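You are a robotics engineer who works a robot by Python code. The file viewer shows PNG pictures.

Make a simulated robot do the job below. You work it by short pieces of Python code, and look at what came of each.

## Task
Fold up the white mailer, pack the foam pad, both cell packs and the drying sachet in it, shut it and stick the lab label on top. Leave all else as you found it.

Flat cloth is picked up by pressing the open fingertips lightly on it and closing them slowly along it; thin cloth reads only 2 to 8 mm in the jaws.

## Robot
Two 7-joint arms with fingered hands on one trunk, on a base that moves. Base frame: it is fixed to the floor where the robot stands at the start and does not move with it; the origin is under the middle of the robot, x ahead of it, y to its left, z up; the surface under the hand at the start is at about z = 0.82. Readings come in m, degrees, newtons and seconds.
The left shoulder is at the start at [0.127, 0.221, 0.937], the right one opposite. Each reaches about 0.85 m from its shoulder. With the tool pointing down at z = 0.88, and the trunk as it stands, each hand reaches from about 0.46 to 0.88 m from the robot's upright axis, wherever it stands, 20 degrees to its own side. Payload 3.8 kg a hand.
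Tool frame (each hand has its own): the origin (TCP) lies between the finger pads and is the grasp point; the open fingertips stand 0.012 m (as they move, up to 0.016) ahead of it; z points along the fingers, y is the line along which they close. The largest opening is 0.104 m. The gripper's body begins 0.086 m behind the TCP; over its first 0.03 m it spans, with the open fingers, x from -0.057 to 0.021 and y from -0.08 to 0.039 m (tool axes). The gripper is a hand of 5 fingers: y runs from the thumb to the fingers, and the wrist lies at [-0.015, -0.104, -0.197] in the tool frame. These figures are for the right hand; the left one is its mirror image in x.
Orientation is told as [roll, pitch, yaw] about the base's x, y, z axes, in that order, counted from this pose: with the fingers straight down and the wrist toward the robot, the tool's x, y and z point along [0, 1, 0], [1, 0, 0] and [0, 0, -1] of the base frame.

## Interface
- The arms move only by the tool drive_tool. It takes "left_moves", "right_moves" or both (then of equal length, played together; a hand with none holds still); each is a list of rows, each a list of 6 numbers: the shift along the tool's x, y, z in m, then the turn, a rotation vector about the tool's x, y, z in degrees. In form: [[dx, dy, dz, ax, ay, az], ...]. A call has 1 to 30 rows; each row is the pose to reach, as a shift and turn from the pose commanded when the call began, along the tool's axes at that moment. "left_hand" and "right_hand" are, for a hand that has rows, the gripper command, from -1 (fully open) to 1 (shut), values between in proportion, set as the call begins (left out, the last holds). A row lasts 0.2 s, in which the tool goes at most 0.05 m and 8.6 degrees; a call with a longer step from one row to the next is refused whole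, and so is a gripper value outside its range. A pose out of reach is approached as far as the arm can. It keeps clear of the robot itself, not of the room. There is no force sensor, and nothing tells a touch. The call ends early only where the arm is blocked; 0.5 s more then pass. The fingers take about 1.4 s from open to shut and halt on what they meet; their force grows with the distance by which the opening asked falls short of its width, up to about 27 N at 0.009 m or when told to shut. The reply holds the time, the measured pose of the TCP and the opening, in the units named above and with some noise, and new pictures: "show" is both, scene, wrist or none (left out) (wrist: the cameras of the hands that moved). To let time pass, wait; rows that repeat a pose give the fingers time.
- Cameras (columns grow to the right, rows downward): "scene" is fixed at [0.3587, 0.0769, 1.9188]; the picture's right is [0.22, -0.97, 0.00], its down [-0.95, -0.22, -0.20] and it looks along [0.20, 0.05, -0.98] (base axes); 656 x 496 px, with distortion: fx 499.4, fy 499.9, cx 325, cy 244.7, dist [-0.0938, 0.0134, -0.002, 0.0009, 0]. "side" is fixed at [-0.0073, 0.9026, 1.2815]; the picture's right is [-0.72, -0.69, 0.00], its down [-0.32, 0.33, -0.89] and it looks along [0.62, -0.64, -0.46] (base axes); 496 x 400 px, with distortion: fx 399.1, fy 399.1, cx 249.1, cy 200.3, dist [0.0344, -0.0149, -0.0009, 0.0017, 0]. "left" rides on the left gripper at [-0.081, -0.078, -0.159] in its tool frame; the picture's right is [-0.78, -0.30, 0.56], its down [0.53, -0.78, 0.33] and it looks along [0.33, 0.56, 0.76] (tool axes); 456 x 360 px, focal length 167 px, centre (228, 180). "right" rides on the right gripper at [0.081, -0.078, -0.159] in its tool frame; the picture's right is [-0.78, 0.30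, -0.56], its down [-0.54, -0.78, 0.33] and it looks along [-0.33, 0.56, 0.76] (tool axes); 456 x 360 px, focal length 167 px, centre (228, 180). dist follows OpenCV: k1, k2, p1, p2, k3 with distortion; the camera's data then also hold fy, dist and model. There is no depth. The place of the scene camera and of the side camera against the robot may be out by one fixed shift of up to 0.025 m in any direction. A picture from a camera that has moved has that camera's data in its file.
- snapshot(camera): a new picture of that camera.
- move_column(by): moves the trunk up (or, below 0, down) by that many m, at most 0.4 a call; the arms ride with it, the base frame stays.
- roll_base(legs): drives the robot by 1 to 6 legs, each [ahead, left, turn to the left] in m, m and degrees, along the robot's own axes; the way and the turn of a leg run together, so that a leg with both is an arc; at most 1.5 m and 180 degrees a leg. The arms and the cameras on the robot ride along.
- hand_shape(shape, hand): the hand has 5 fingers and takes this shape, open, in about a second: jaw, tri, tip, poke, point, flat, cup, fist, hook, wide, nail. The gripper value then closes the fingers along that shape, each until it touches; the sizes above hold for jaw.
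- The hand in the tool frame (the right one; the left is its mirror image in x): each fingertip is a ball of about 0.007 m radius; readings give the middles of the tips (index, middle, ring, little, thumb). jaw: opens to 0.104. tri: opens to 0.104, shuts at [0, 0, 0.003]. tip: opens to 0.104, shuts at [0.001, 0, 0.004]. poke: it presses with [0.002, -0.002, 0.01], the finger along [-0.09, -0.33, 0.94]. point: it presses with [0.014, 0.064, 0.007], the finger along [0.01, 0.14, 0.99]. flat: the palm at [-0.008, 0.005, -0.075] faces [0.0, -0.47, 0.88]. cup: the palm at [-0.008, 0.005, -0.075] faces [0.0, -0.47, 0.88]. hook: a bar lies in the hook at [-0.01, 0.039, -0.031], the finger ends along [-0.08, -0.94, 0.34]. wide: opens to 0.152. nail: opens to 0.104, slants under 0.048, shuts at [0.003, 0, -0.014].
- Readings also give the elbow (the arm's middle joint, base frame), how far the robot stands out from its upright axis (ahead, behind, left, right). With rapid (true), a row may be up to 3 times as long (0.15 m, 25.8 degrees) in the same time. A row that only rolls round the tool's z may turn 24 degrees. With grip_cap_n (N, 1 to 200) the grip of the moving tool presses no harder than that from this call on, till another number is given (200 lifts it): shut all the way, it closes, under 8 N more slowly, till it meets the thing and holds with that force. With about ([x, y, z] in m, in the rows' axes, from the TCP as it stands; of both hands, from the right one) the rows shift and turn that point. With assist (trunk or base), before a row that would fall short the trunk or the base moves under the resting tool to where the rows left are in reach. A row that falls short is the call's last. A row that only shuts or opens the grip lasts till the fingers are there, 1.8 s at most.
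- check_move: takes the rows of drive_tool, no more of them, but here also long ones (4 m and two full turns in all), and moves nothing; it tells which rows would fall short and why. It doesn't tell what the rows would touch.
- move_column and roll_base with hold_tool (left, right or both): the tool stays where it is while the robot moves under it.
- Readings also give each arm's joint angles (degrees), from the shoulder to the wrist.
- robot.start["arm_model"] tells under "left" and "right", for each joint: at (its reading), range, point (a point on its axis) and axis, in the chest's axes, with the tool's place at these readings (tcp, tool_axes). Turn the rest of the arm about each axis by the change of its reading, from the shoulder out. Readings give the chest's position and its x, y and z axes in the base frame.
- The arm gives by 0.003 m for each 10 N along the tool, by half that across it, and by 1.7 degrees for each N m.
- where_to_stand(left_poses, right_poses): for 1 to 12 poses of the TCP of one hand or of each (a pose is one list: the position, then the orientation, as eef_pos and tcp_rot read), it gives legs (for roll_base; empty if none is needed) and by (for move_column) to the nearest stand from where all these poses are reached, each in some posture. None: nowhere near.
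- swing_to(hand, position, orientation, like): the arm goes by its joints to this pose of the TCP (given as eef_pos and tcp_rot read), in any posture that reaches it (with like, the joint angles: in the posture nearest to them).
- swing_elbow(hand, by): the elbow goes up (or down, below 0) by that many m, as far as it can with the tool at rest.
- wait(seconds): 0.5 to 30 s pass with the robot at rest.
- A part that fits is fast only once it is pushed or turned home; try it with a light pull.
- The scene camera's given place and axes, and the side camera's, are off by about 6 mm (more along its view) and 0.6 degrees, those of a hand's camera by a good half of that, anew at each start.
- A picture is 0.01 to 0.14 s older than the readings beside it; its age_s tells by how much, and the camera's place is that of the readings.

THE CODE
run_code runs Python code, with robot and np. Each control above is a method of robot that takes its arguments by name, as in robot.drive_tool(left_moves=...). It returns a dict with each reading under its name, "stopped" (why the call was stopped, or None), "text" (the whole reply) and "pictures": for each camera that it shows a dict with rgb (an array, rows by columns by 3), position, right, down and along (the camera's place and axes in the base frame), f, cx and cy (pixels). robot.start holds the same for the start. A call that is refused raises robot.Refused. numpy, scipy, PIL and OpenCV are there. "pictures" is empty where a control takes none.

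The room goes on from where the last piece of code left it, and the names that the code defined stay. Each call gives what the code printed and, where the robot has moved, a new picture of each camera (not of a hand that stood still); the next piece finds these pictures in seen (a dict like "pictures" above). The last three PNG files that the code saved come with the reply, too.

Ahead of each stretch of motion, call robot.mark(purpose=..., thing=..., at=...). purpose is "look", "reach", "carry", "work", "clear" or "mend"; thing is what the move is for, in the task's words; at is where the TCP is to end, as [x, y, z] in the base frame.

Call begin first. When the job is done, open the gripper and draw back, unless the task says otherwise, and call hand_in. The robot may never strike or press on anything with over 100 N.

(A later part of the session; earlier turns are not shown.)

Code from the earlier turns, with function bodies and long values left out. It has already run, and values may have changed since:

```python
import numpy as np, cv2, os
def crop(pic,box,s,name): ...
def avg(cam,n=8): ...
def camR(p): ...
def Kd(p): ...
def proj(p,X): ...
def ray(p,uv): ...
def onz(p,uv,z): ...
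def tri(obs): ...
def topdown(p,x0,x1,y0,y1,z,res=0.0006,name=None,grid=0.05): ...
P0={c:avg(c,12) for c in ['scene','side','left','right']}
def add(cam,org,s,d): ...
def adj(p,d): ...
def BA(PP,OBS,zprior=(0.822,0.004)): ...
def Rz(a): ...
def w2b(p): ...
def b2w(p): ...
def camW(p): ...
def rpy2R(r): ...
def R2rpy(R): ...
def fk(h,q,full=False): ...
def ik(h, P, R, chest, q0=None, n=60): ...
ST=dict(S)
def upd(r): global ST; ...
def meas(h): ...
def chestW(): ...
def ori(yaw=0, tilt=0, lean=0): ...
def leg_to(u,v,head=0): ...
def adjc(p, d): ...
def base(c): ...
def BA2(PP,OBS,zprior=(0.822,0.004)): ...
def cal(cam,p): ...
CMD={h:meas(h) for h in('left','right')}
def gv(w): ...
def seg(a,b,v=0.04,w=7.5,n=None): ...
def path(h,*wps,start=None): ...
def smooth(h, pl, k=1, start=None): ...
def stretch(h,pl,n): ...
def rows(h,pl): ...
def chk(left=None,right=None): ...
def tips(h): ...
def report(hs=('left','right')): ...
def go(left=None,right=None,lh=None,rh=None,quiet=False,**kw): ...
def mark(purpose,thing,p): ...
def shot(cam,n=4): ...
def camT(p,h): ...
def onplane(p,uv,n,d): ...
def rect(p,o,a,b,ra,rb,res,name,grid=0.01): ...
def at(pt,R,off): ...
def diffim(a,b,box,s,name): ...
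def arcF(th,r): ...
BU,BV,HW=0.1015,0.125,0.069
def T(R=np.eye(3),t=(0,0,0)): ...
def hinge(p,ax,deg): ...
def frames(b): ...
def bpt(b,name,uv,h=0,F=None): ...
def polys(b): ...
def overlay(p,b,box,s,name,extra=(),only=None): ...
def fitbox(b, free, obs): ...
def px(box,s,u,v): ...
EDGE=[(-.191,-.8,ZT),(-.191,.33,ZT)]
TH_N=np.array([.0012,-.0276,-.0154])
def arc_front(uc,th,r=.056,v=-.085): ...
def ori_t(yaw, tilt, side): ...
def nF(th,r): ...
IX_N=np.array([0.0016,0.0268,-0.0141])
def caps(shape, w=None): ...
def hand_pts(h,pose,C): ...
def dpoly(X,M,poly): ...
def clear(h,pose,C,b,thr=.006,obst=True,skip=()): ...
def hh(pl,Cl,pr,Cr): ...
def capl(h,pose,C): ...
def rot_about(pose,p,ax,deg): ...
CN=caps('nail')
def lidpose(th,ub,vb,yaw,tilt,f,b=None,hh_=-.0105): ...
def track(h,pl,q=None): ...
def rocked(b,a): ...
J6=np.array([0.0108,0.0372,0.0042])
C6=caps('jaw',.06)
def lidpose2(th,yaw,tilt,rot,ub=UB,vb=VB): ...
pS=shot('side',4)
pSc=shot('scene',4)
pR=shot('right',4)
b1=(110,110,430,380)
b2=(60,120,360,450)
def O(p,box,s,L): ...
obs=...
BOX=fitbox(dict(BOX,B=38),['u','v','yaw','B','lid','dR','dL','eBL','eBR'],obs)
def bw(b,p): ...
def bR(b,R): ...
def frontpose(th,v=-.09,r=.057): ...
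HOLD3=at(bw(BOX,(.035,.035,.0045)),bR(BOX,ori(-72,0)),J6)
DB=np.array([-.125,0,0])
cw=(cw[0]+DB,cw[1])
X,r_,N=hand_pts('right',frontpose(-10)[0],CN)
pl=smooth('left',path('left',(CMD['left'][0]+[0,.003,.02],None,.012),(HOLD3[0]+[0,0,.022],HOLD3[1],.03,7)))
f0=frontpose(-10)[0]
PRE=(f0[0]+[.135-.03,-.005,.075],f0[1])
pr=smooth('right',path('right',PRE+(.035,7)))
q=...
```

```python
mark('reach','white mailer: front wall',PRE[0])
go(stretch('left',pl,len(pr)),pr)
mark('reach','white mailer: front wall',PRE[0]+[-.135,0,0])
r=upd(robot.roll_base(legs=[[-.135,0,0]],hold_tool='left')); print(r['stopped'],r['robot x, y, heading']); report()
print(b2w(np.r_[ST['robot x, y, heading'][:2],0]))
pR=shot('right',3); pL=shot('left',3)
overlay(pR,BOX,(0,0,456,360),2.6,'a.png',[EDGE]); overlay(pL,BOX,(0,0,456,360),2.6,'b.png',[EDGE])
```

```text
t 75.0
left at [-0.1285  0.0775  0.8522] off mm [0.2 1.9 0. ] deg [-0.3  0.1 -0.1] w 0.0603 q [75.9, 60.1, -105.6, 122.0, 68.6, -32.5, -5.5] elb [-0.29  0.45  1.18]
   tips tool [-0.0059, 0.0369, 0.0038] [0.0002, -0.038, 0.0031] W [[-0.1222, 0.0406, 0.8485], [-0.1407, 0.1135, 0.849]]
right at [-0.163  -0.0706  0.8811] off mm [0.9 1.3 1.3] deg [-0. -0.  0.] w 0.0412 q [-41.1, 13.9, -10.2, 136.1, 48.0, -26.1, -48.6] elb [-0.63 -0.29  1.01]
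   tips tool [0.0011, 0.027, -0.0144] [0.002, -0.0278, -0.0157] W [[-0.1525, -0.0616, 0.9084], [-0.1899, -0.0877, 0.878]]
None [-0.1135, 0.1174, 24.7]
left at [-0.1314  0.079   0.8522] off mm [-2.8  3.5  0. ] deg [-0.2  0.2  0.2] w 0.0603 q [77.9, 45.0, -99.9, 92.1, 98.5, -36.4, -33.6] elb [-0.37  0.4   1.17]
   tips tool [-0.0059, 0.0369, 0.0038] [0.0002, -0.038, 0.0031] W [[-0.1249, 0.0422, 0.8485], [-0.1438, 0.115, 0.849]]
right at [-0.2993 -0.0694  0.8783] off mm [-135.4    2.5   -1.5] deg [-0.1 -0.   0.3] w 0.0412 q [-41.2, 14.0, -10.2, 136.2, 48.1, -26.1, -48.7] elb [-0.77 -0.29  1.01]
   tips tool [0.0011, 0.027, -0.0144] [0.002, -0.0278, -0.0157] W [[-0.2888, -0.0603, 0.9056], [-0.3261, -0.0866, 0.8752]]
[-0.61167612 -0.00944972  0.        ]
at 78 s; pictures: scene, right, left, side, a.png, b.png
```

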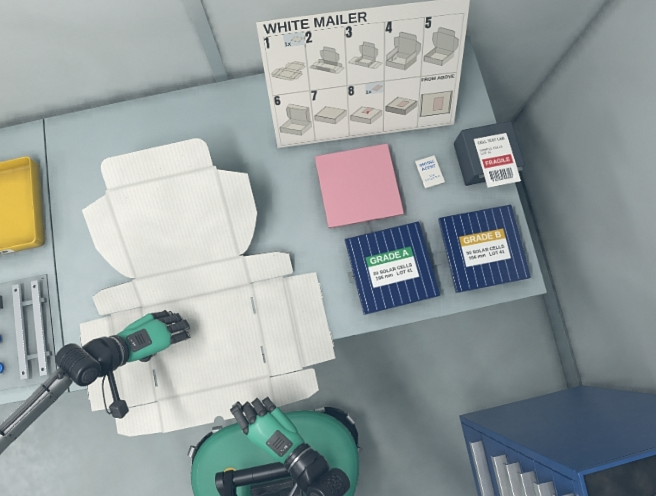

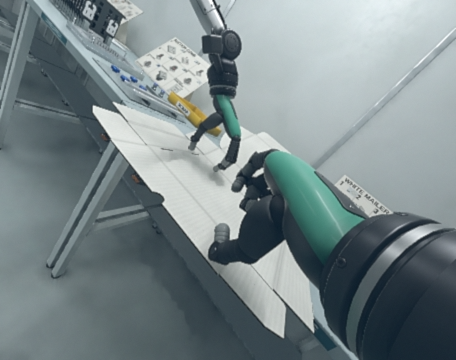

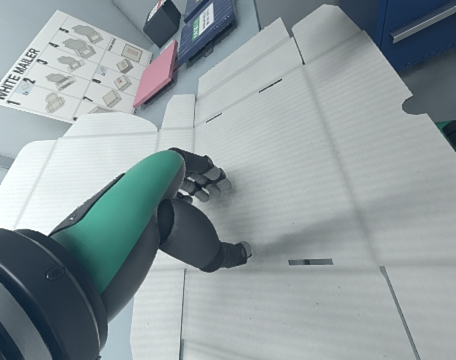

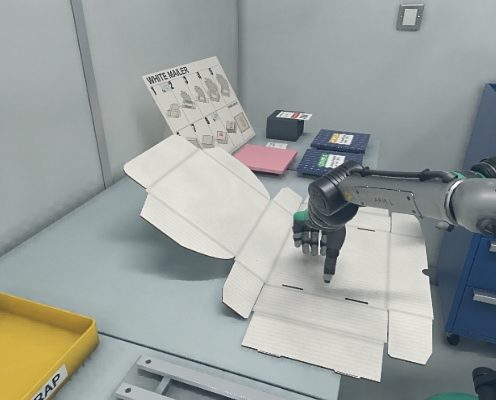

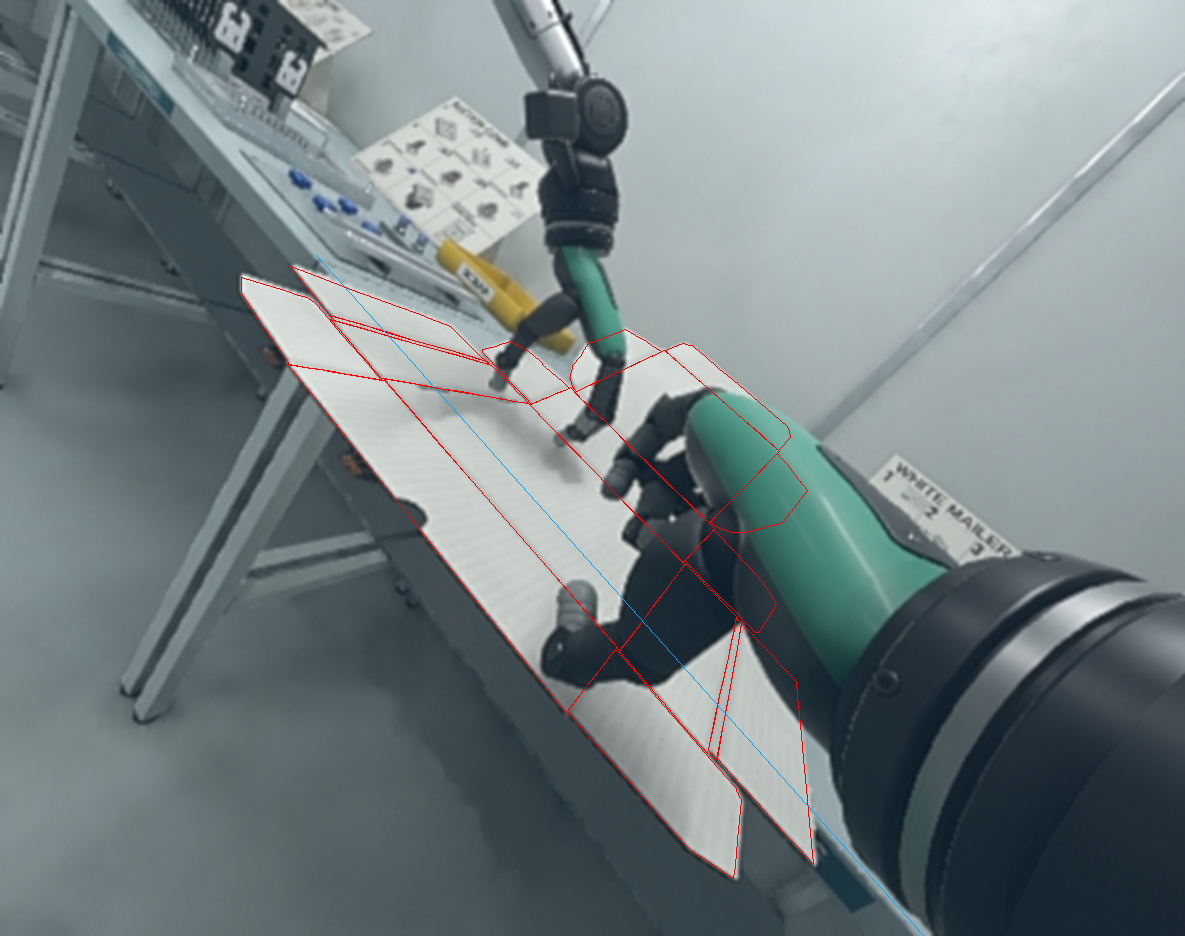

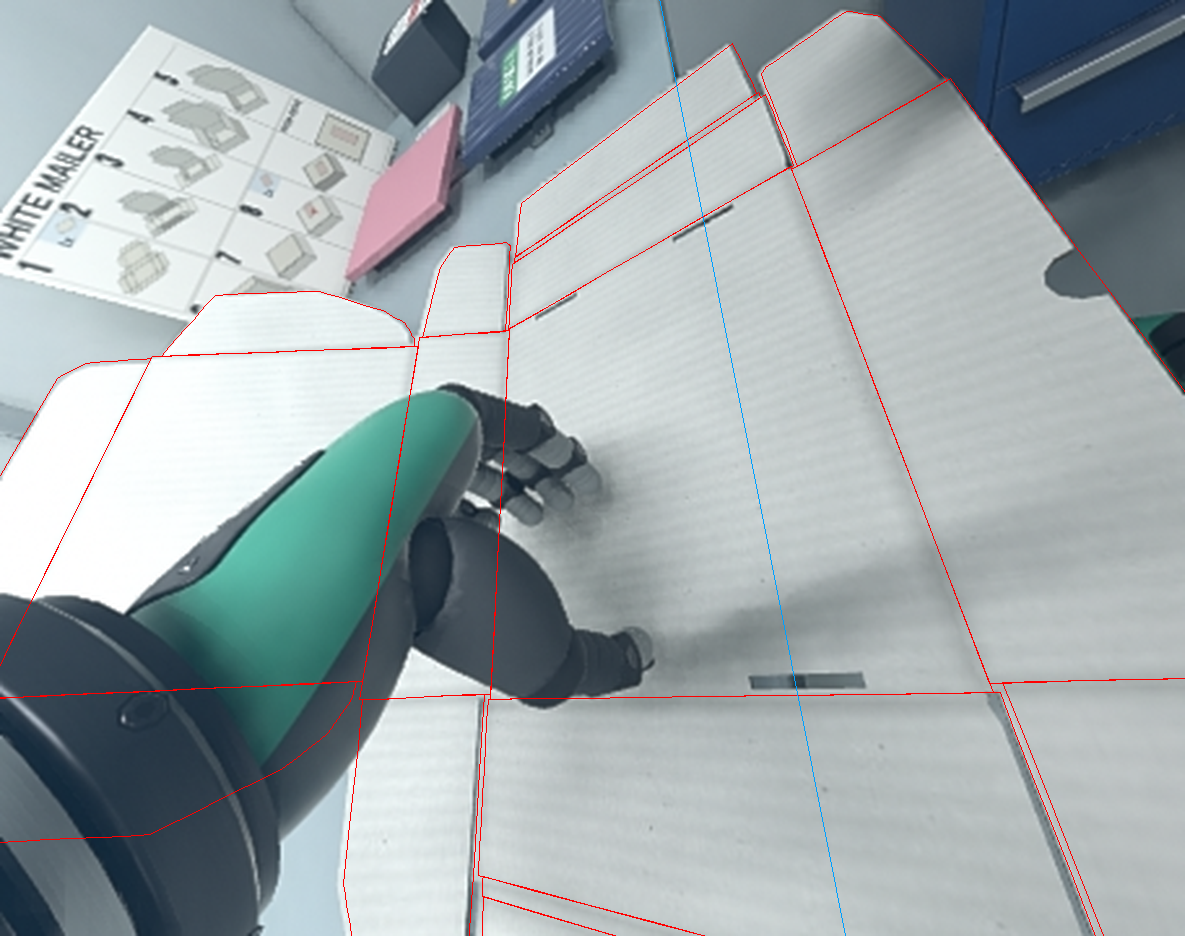

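```python
CMD={h:meas(h) for h in('left','right')}
f0=frontpose(-4)[0]
pr=smooth('right',path('right',(f0[0]+[-.031,-.006,.022],f0[1],.02),(f0[0]+[-.027,-.006,0],f0[1],.011),f0+(.014,)))
pr+=[frontpose(t)[0] for t in(5,16,28,42,56,70,84,98,112,126,139,150,157,160)]
pl=path('left',(HOLD3[0]+[0,0,.006],HOLD3[1],.008),HOLD3+(.003,))
for ps in pr[:8]: print(clear('right',ps,CN,BOX))
chk(pl,pr)
```

```text
{}
{}
{}
{}
{}
{}
{'thumb/F': 4}
{'thumb/F': 4}
left every row is in reach
left fingertips at the last pose, as now bent (base frame): [[0.312, 0.365, 0.826], [0.325, 0.376, 0.826], [0.336, 0.387, 0.829], [0.348, 0.398, 0.842], [0.264, 0.424, 0.827]]
right every row is in reach
right fingertips at the last pose, as now bent (base frame): [[0.326, 0.274, 0.845], [0.321, 0.245, 0.881], [0.334, 0.236, 0.889], [0.345, 0.23, 0.896], [0.298, 0.226, 0.852]]
at 78 s; pictures: scene, side
```

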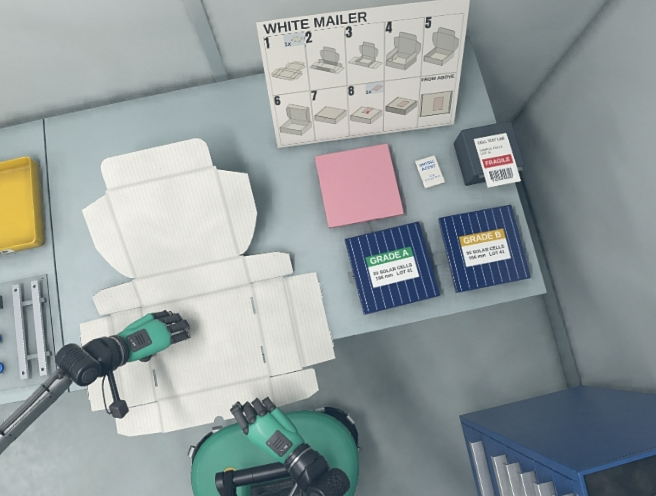

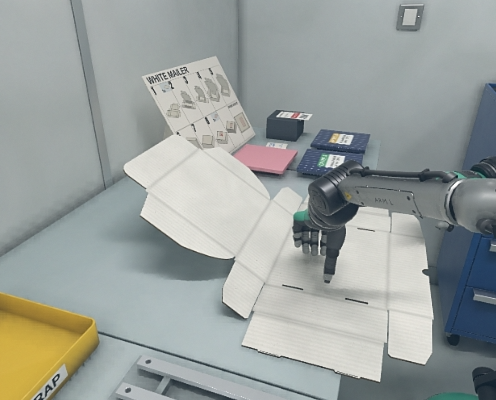

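```python
mark('work','white mailer: fold the front wall',pr[-1][0])
go(pl,pr); pSo=shot('side',1)
pr=[frontpose(t)[0] for t in(150,136,122,108,96)]
e=(pr[-1][0]+[-.012,-.004,.035],pr[-1][1])
pr+=path('right',e+(.014,),start=pr[-1])
mark('clear','white mailer: front wall',pr[-1][0])
go(None,pr)
pS=shot('side',3); pL=shot('left',3); pR=shot('right',3)
overlay(pSo,dict(BOX,F=160),(200,150,470,400),3.5,'b.png')
overlay(pS,dict(BOX,F=90),(200,150,470,400),4,'a.png'); overlay(pL,dict(BOX,F=90),(100,0,456,360),3,'c.png')
```

```text
t 83.3
left at [-0.1267  0.0746  0.8338] off mm [ 2.  -0.9  3.6] deg [-0.  -0.2  0. ] w 0.0605 q [75.6, 42.9, -99.5, 88.9, 98.6, -35.2, -35.6] elb [-0.36  0.39  1.16]
   tips tool [-0.0053, 0.0362, 0.0044] [-0.0019, -0.0392, 0.0029] W [[-0.1199, 0.0387, 0.8294], [-0.1412, 0.1111, 0.8308]]
right at [-0.1699 -0.0721  0.8369] off mm [-0.6 -3.5  5. ] deg [-0.  -0.1  0.2] w 0.0417 q [14.3, 12.3, -25.4, 106.3, 20.2, -80.4, -6.5] elb [-0.51 -0.28  0.95]
   tips tool [0.0011, 0.027, -0.0144] [0.0056, -0.029, -0.0154] W [[-0.1475, -0.0543, 0.848], [-0.195, -0.0834, 0.8557]]
t 85.4
right at [-0.2334 -0.0719  0.9061] off mm [-1.3 -0.9  2.3] deg [-0.3 -0.1  0.1] w 0.0409 q [-4.3, 19.4, -20.4, 133.4, 20.3, -71.2, -4.1] elb [-0.6  -0.31  0.95]
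   tips tool [0.0011, 0.027, -0.0144] [0.0015, -0.0281, -0.0148] W [[-0.2145, -0.0567, 0.9248], [-0.2587, -0.0884, 0.9159]]
at 85 s; pictures: scene, right, left, side, b.png, a.png, c.png
```

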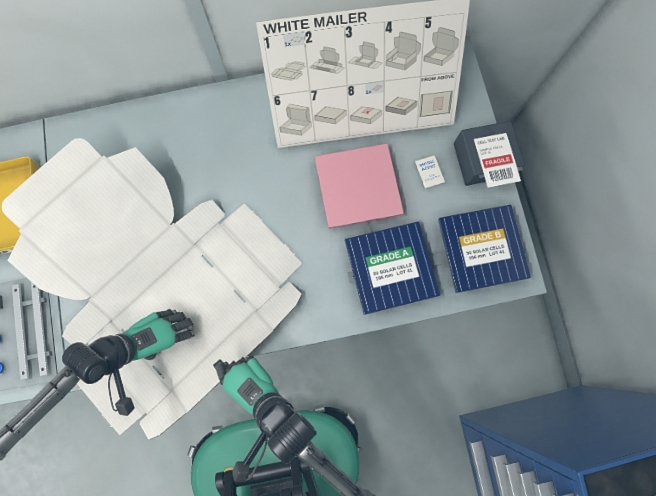

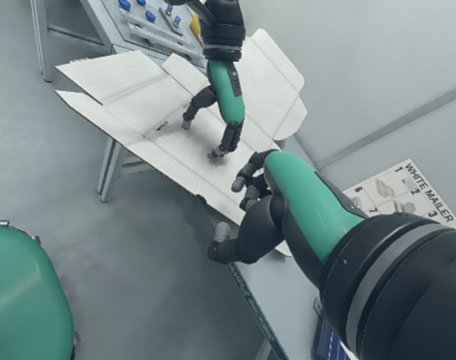

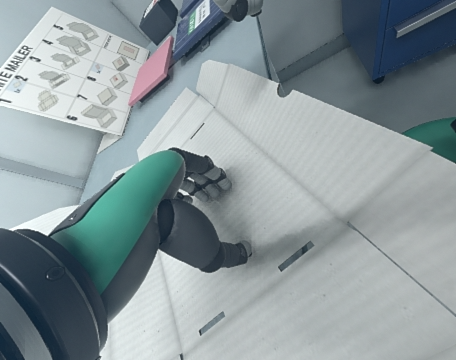

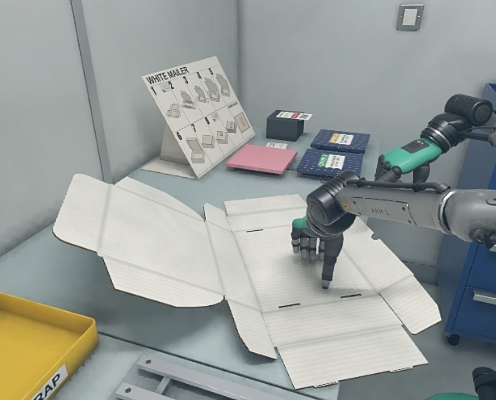

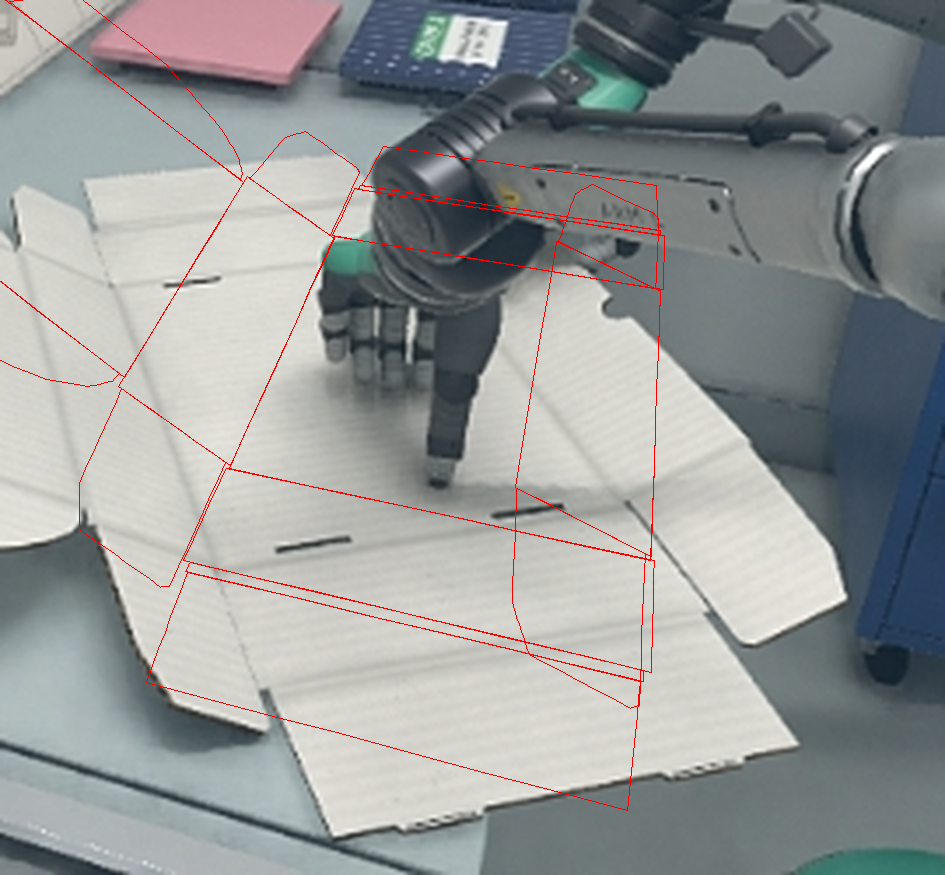

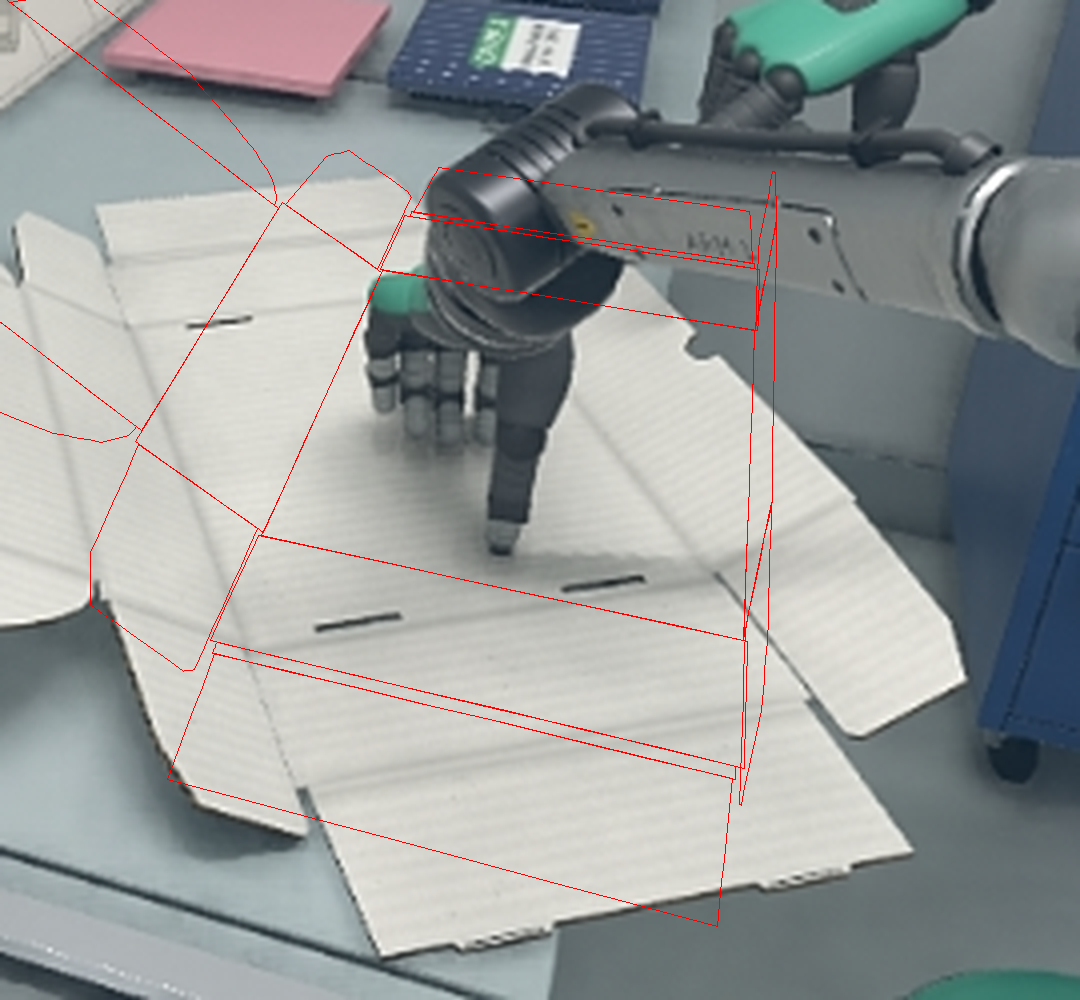

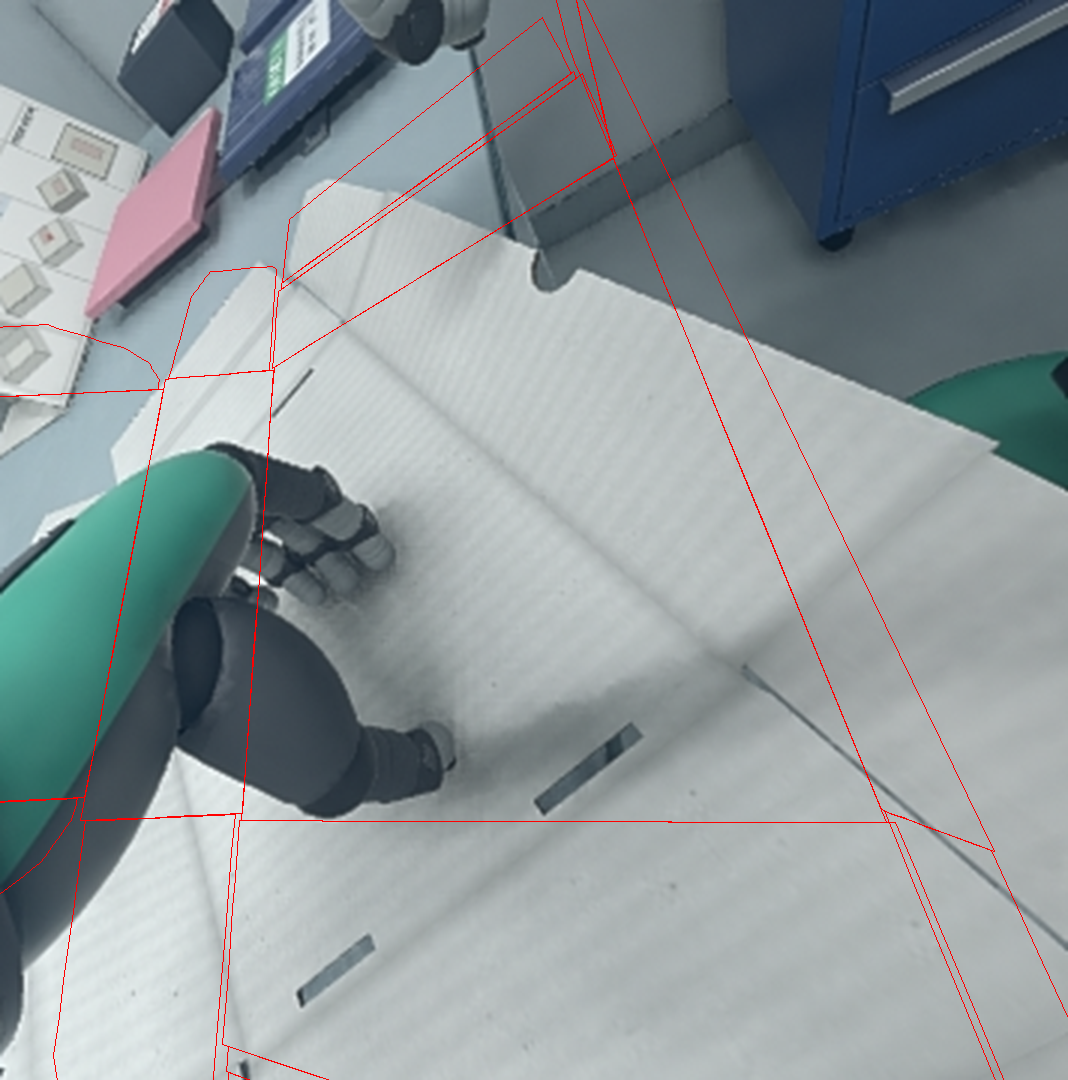

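```python
pS=shot('side',4); pSc=shot('scene',4)
b1=(40,150,460,400); b2=(0,120,330,450)
crop(pS,b1,3.3,'a.png'); crop(pSc,b2,3.6,'b.png'); diffim(P0['side'],pS,(0,100,496,400),2.6,'c.png')
```

```text
at 85 s; pictures: a.png, b.png, c.png
```

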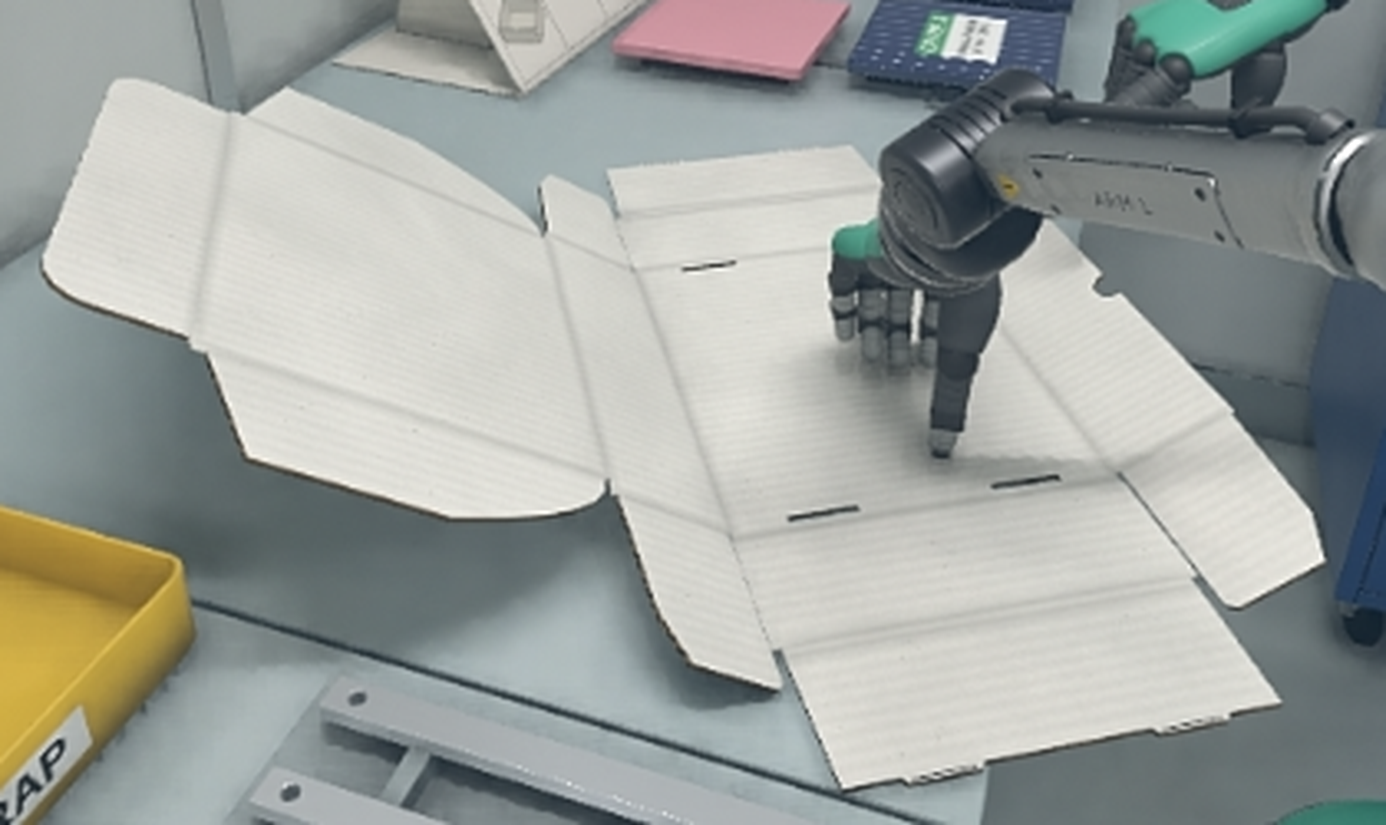

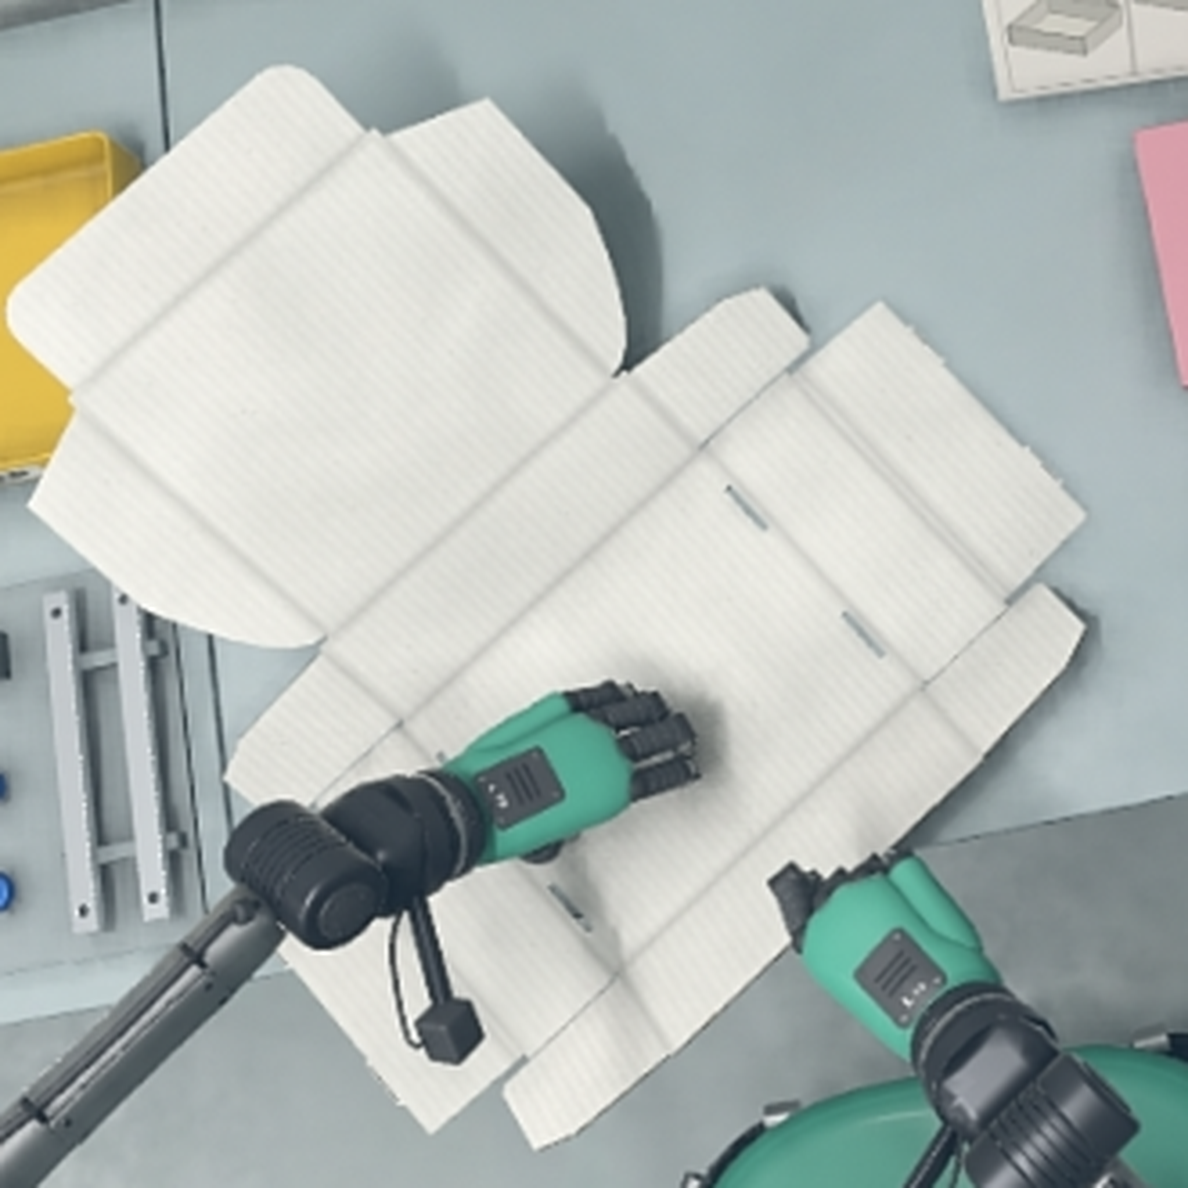

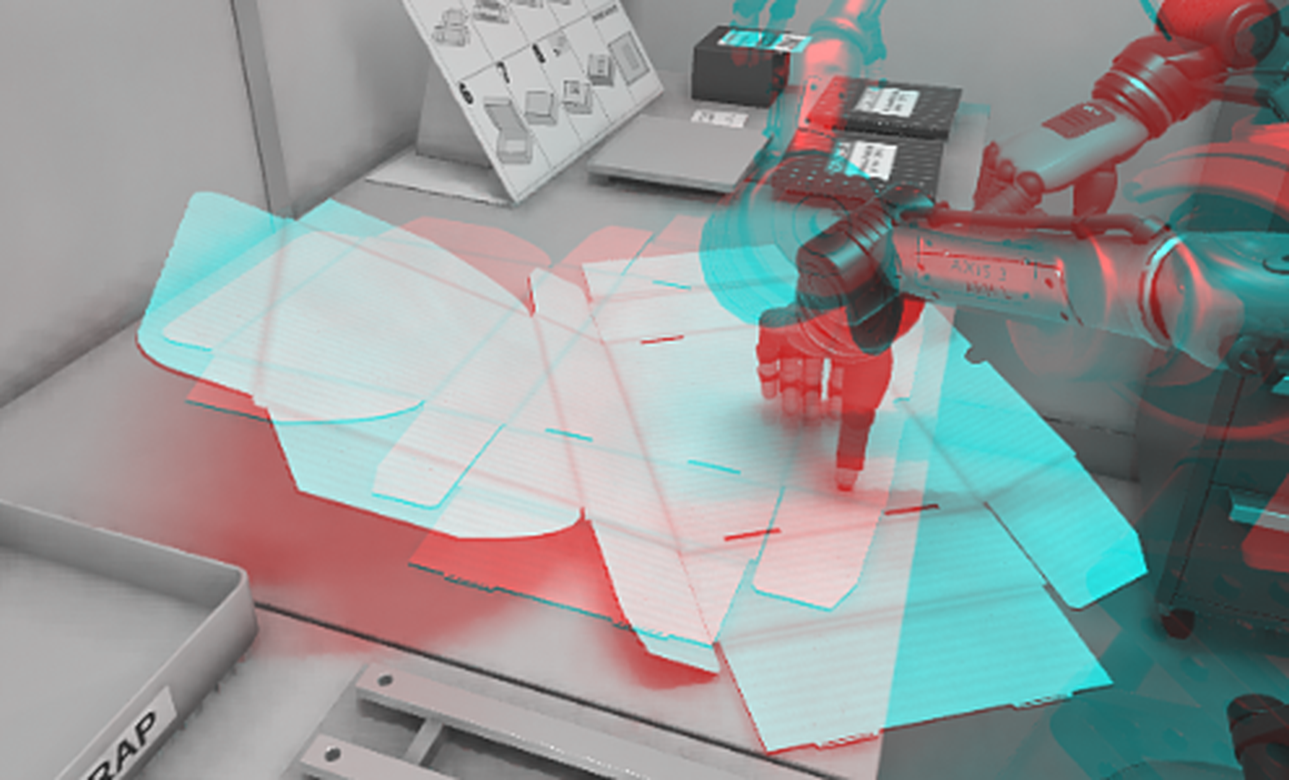

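```python
obs=O(pS,b1,3.3,[('dL',(.3426,.1748),(246,457)),('eBL',(.1527,.2197),(690,660)),('iL',(.096,.2685),(842,788)),('iL',(-.096,.2685),(1279,702)),('lid',(.370,.1138),(191,347)),('lid',(.370,-.1138),(233,113)),('dR',(.3426,-.1748),(289,88)),('iR',(.096,-.2685),(608,170)),('iR',(-.096,-.2685),(851,146)),('eFL',(-.1527,.2197),(1324,559)),('F',(-.170,.1225),(1233,410)),('base',(-.1025,.124),(1120,473))])
obs+=O(pSc,b2,3.6,[('dL',(.3426,.1748),(29,507)),('dR',(.3426,-.1748),(488,98)),('iR',(.096,-.2685),(881,301)),('iR',(-.096,-.2685),(1087,515)),('iL',(-.096,.2685),(431,1135)),('eFR',(-.1527,-.2197),(1086,626)),('eFL',(-.1527,.2197),(539,1150)),('eBR',(.1527,-.2197),(764,287))])
BOX=fitbox(dict(BOX,yaw=30,F=25,u=-.08,v=.04),['u','v','yaw','B','lid','F'],obs)
bo=dict(BOX); print('pivot check: left thumb in box coordinates', np.linalg.inv(frames(BOX)['base'])@np.r_[tips('left')[4],1])
```

```text
{'u': -0.0773, 'v': 0.0455, 'yaw': 32.2504, 'B': 30.9958, 'lid': 0.7889, 'F': 26.3751} res [ 1.3  0.6  1.1  0.6 -0.2  0.5 -0.5  0.3  1.  -0.5  0.6  0.7 -0.7  0.9
 -0.2  0.5  0.1  0.3 -0.5  0.5 -0.9  0.3 -1.3  0.8 -0.4 -0.8  0.5 -0.6
  0.1 -0.2  0.7  0.2  0.5 -0.1  0.5  0.1 -0.8  0.   0.  -0.3]
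pivot check: left thumb in box coordinates [-0.01705312  0.08785108  0.00926879  1.        ]
at 85 s; pictures: none, as the robot has not moved
```

```python
PIV=tips('left')[4].copy()
def turned(b,deg):
    p=PIV[:2]+(Rz(np.radians(deg))[:2,:2]@(np.array([b['u'],b['v']])-PIV[:2])); return dict(b,u=p[0],v=p[1],yaw=b['yaw']+deg)
def hookpose(b,gap,z):
    p=bpt(b,'iR',(.0972+.0065+gap,-.247)); p[2]=z
    return at(p,ori(b['yaw']*.8,-12,-7),IX_N)
h0=hookpose(BOX,.008,.8245)
pr=smooth('right',path('right',((-.16,-.09,.93),ori(30,5,0),.04),(h0[0]+[-.01,0,.05],h0[1],.045),(h0[0]+[0,0,.008],h0[1],.015)))
pr+=path('right',h0+(.004,),start=pr[-1]); n0=len(pr)
angs=-np.array([0,1.5,4,7.5,11.5,15.5,19.5,23.5,27,30,31.6,32.2])
pr+=[hookpose(turned(BOX,a),0,.8245) for a in angs]
for i,ps in enumerate(pr): print(i,clear('right',ps,CN,BOX if i<n0 else turned(BOX,angs[i-n0]),skip=()),hh(CMD['left'],C6,ps,CN)[0],end='; ')
print(turned(BOX,-32.2))
Lp=rot_about((CMD['left'][0]+[0,0,.001],CMD['left'][1]),PIV,CMD['left'][1][:,0],-2.5)
print([ (ps[0]+ps[1]@J6).round(4) for ps in(CMD['left'],Lp)])
chk([Lp],pr)
```

```text
0 {} 97; 1 {} 103; 2 {} 108; 3 {} 113; 4 {} 130; 5 {} 147; 6 {} 150; 7 {} 153; 8 {} 160; 9 {} 160; 10 {} 154; 11 {'index/table': 6} 149; 12 {'index/table': 2} 147; 13 {'index/table': -2} 145; 14 {'index/iR': 0, 'index/table': -2} 144; 15 {'index/iR': 0, 'index/table': -2} 144; 16 {'index/iR': 0, 'index/table': -2} 145; 17 {'index/iR': 0, 'index/table': -2} 147; 18 {'index/iR': 0, 'index/table': -2} 150; 19 {'index/iR': 0, 'index/table': -2} 153; 20 {'index/iR': 0, 'index/table': -2} 154; 21 {'index/iR': 0, 'index/table': -2} 155; 22 {'index/iR': 0, 'index/table': -2} 156; 23 {'index/iR': 0, 'index/table': -2} 157; 24 {'index/iR': 0, 'index/table': -2} 158; 25 {'index/iR':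 0, 'index/table': -2} 158; {'u': np.float64(-0.12148356983618724), 'v': np.float64(0.0228587453967094), 'yaw': 0.050374619859958614, 'z': 0.8215, 'pitch': 0, 'F': 26.37507487448623, 'B': 30.995764114502236, 'lid': 0.7889469654876672, 'tuck': 0, 'eFL': 0, 'eFR': 0, 'eBL': 1.3257690341482455, 'eBR': 0.6433600971680855, 'dL': 0.6156115782787078, 'dR': 0.5662101841732607, 'oL': 0, 'oR': 0, 'sL': 0, 'sR': 0, 'iL': 0, 'iR': 0}
[array([-0.1064,  0.0439,  0.826 ]), array([-0.1063,  0.0438,  0.8302])]
left every row is in reach
left fingertips at the last pose, as now bent (base frame): [[0.311, 0.365, 0.83], [0.324, 0.377, 0.83], [0.336, 0.388, 0.833], [0.348, 0.398, 0.847], [0.264, 0.424, 0.828]]
right right hand would fall short: row 9, 10, 11, 12, 13, 14, 15, 16, 17, 18 (row 9: the arm is stretched; short by 0.028 m and 2.0 degrees; another posture of the arm reaches the last pose; with assist the robot looks for a place from which the rows are in reach)
right fingertips at the last pose, as now bent (base frame): [[0.516, 0.17, 0.826], [0.497, 0.156, 0.866], [0.502, 0.142, 0.876], [0.507, 0.132, 0.885], [0.466, 0.15, 0.839]]
at 85 s; pictures: scene, side
```

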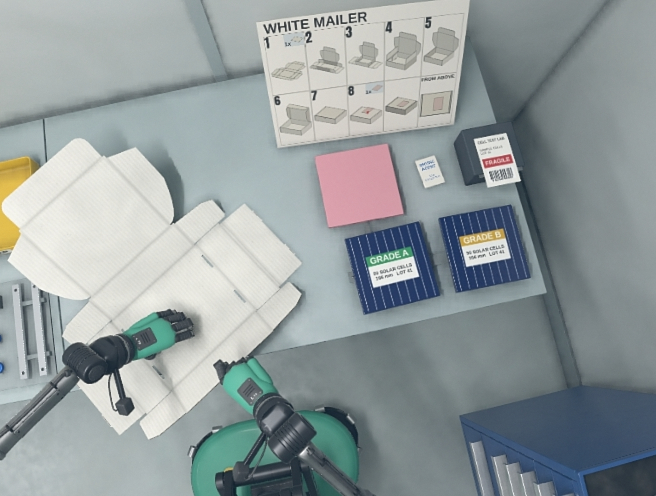

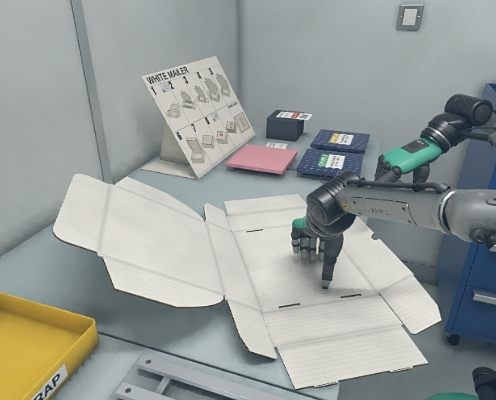

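```python
def hookpose(b,gap,z):
    p=bpt(b,'iR',(.0972+.0065+gap,-.247)); p[2]=z
    return at(p,ori(b['yaw']*.5,-7,-5),IX_N)
cw=chestW(); print(ik('right',*hookpose(BOX,.008,.8245),(cw[0]+[.075,0,0],cw[1]),[69.8,37.3,-88.8,77.1,44.1,-65.8,49.1])[:2])
mark('mend','white mailer: turn it back square',CMD['right'][0]+[.075,0,0])
r=upd(robot.roll_base(legs=[[.075,0,0]],hold_tool='left')); print(r['stopped'],b2w(np.r_[ST['robot x, y, heading'][:2],0])); report()
CMD['right']=meas('right')
h0=hookpose(BOX,.008,.8245)
pr=smooth('right',path('right',(h0[0]+[-.02,0,.06],h0[1],.045),(h0[0]+[0,0,.008],h0[1],.018)))
pr+=path('right',h0+(.004,),start=pr[-1]); n0=len(pr)
pr+=[hookpose(turned(BOX,a),0,.8245) for a in angs]
for i,ps in enumerate(pr): print(i,clear('right',ps,CN,BOX if i<n0 else turned(BOX,angs[i-n0]),skip=()),end='; ')
chk(None,pr)
overlay(shot('scene'),BOX,b2,3,'a.png')
```

```text
(array([ 61.84480572,   9.28830126, -59.56602807,  40.33509724,
        40.57981653, -52.15790686,  12.80994801]), np.float64(3.0769107647448504e-16))
None [-0.53852251 -0.00943953  0.        ]
left at [-0.128   0.0717  0.8348] off mm [ 0.7 -3.8  4.6] deg [-0.  -0.2 -0.2] w 0.0605 q [77.6, 51.5, -105.5, 107.1, 82.6, -30.7, -18.3] elb [-0.31  0.42  1.17]
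   tips tool [-0.006, 0.0364, 0.0037] [0.0005, -0.0372, 0.0039] W [[-0.1219, 0.0353, 0.8311], [-0.1395, 0.1071, 0.8308]]
right at [-0.1598 -0.0723  0.9049] off mm [72.3 -1.4  1.1] deg [-0.2 -0.  -0. ] w 0.0409 q [-4.2, 19.3, -20.4, 133.5, 20.4, -71.4, -4.0] elb [-0.52 -0.32  0.95]
   tips tool [0.0011, 0.027, -0.0144] [0.0015, -0.0281, -0.0148] W [[-0.1409, -0.0572, 0.9236], [-0.1851, -0.0888, 0.9147]]
0 {}; 1 {}; 2 {}; 3 {}; 4 {}; 5 {}; 6 {}; 7 {}; 8 {}; 9 {'index/table': 6}; 10 {'index/table': 2}; 11 {'thumb/iR': 2, 'thumb/table': 4, 'index/table': -2}; 12 {'thumb/iR': 2, 'index/iR': 0, 'thumb/table': 4, 'index/table': -2}; 13 {'thumb/iR': 2, 'index/iR': 0, 'thumb/table': 4, 'index/table': -2}; 14 {'thumb/iR': 2, 'index/iR': 0, 'thumb/table': 4, 'index/table': -2}; 15 {'thumb/iR': 2, 'index/iR': 0, 'thumb/table': 4, 'index/table': -2}; 16 {'thumb/iR': 2, 'index/iR': 0, 'thumb/table': 4, 'index/table': -2}; 17 {'thumb/iR': 2, 'index/iR': 0, 'thumb/table': 4, 'index/table': -2}; 18 {'thumb/iR': 2, 'index/iR': 0, 'thumb/table': 4, 'index/table': -2}; 19 {'thumb/iR': 2, 'index/iR': 0, 'thumb/table': 4, 'index/table': -2}; 20 {'thumb/iR': 2, 'index/iR': 0, 'thumb/table': 4, 'index/table': -2}; 21 {'thumb/iR': 2, 'index/iR': 0, 'thumb/table': 4, 'index/table': -2}; 22 {'thumb/iR': 2, 'index/iR': 0, 'thumb/table': 4, 'index/table': -2}; 23 {'thumb/iR': 2, 'index/iR': 0, 'thumb/table': 4, 'index/table': -2}; right every row is in reach
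right fingertips at the last pose, as now bent (base frame): [[0.517, 0.172, 0.825], [0.496, 0.154, 0.862], [0.5, 0.14, 0.872], [0.505, 0.129, 0.88], [0.467, 0.15, 0.833]]
at 88 s; pictures: scene, right, side, a.png
```

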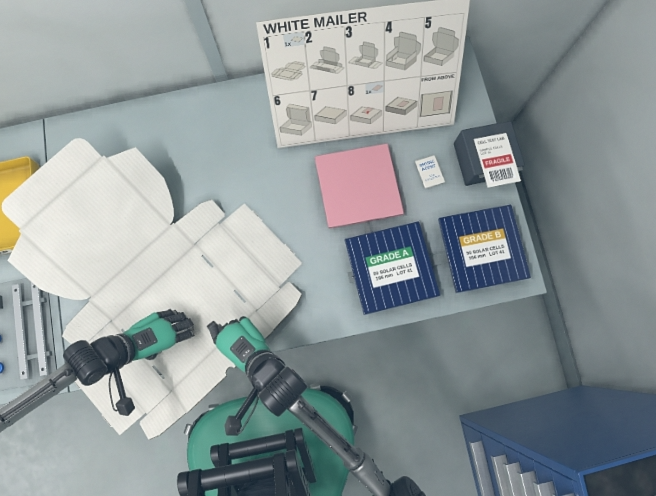

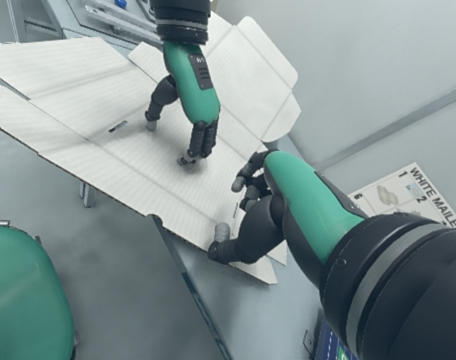

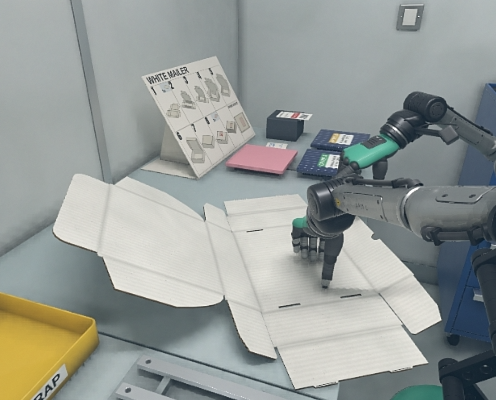

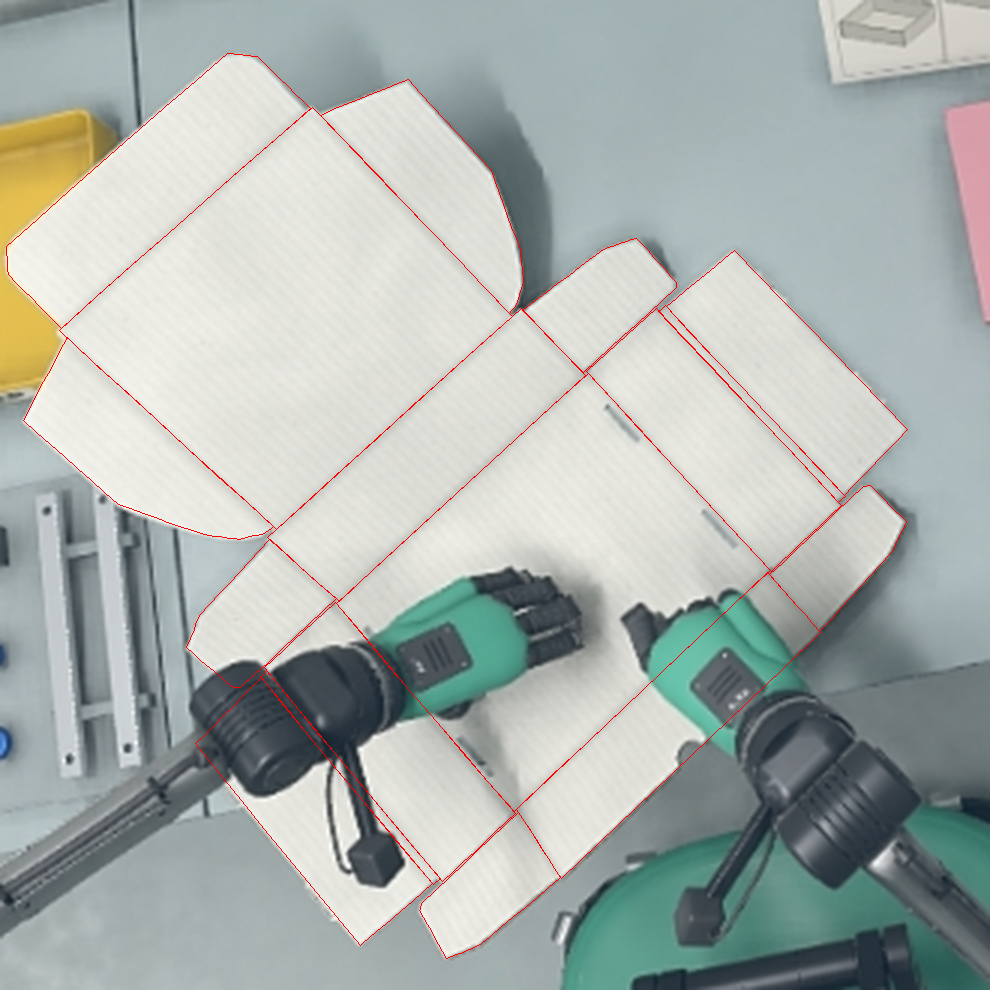

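```python
CMD['left']=(CMD['left'][0]+[0,-.003,0],CMD['left'][1]); PIV=tips('left')[4].copy()
def hookpose(b,gap,z):
    p=bpt(b,'iR',(.0972+.0065+gap,-.247)); p[2]=z
    return at(p,ori(b['yaw']*.5,-10.5,-5),IX_N)
h0=hookpose(BOX,.008,.8248)
pr=smooth('right',path('right',(h0[0]+[-.02,0,.06],h0[1],.045),(h0[0]+[0,0,.008],h0[1],.018)))
pr+=path('right',h0+(.004,),start=pr[-1]); n0=len(pr)
pr+=[hookpose(turned(BOX,a),0,.8248) for a in angs]
Lp=rot_about((CMD['left'][0]+[0,0,.0015],CMD['left'][1]),PIV,CMD['left'][1][:,0],-3)
mark('mend','white mailer: turn it back square',pr[-1][0])
go(path('left',Lp+(1,7,4)),pr)
BOX=turned(BOX,-32.2)
pSc=shot('scene'); pS=shot('side'); pL=shot('left'); b2=(50,130,370,450)
overlay(pSc,BOX,b2,3.6,'a.png',[EDGE]); overlay(pL,BOX,(100,0,456,360),3,'b.png',[EDGE])
```

```text
t 93.1
left at [-0.1285  0.0733  0.8386] off mm [0.2 0.7 5. ] deg [-0.  -0.  -0.2] w 0.0591 q [76.6, 53.3, -104.7, 107.8, 85.4, -28.2, -22.0] elb [-0.32  0.43  1.17]
   tips tool [-0.006, 0.0364, 0.0037] [0.0, -0.0377, 0.0021] W [[-0.1224, 0.0367, 0.8368], [-0.1406, 0.1088, 0.8345]]
right at [-0.0408 -0.2259  0.8186] off mm [3.9 1.5 2.6] deg [ 0.3 -0.6  0.3] w 0.0411 q [21.0, 28.7, -25.7, 98.6, 17.6, -79.0, 25.5] elb [-0.41 -0.36  0.99]
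   tips tool [0.0009, 0.0282, -0.0147] [0.0015, -0.0281, -0.0148] W [[-0.0105, -0.2241, 0.8281], [-0.066, -0.223, 0.8378]]
at 93 s; pictures: scene, right, left, side, a.png, b.png
```

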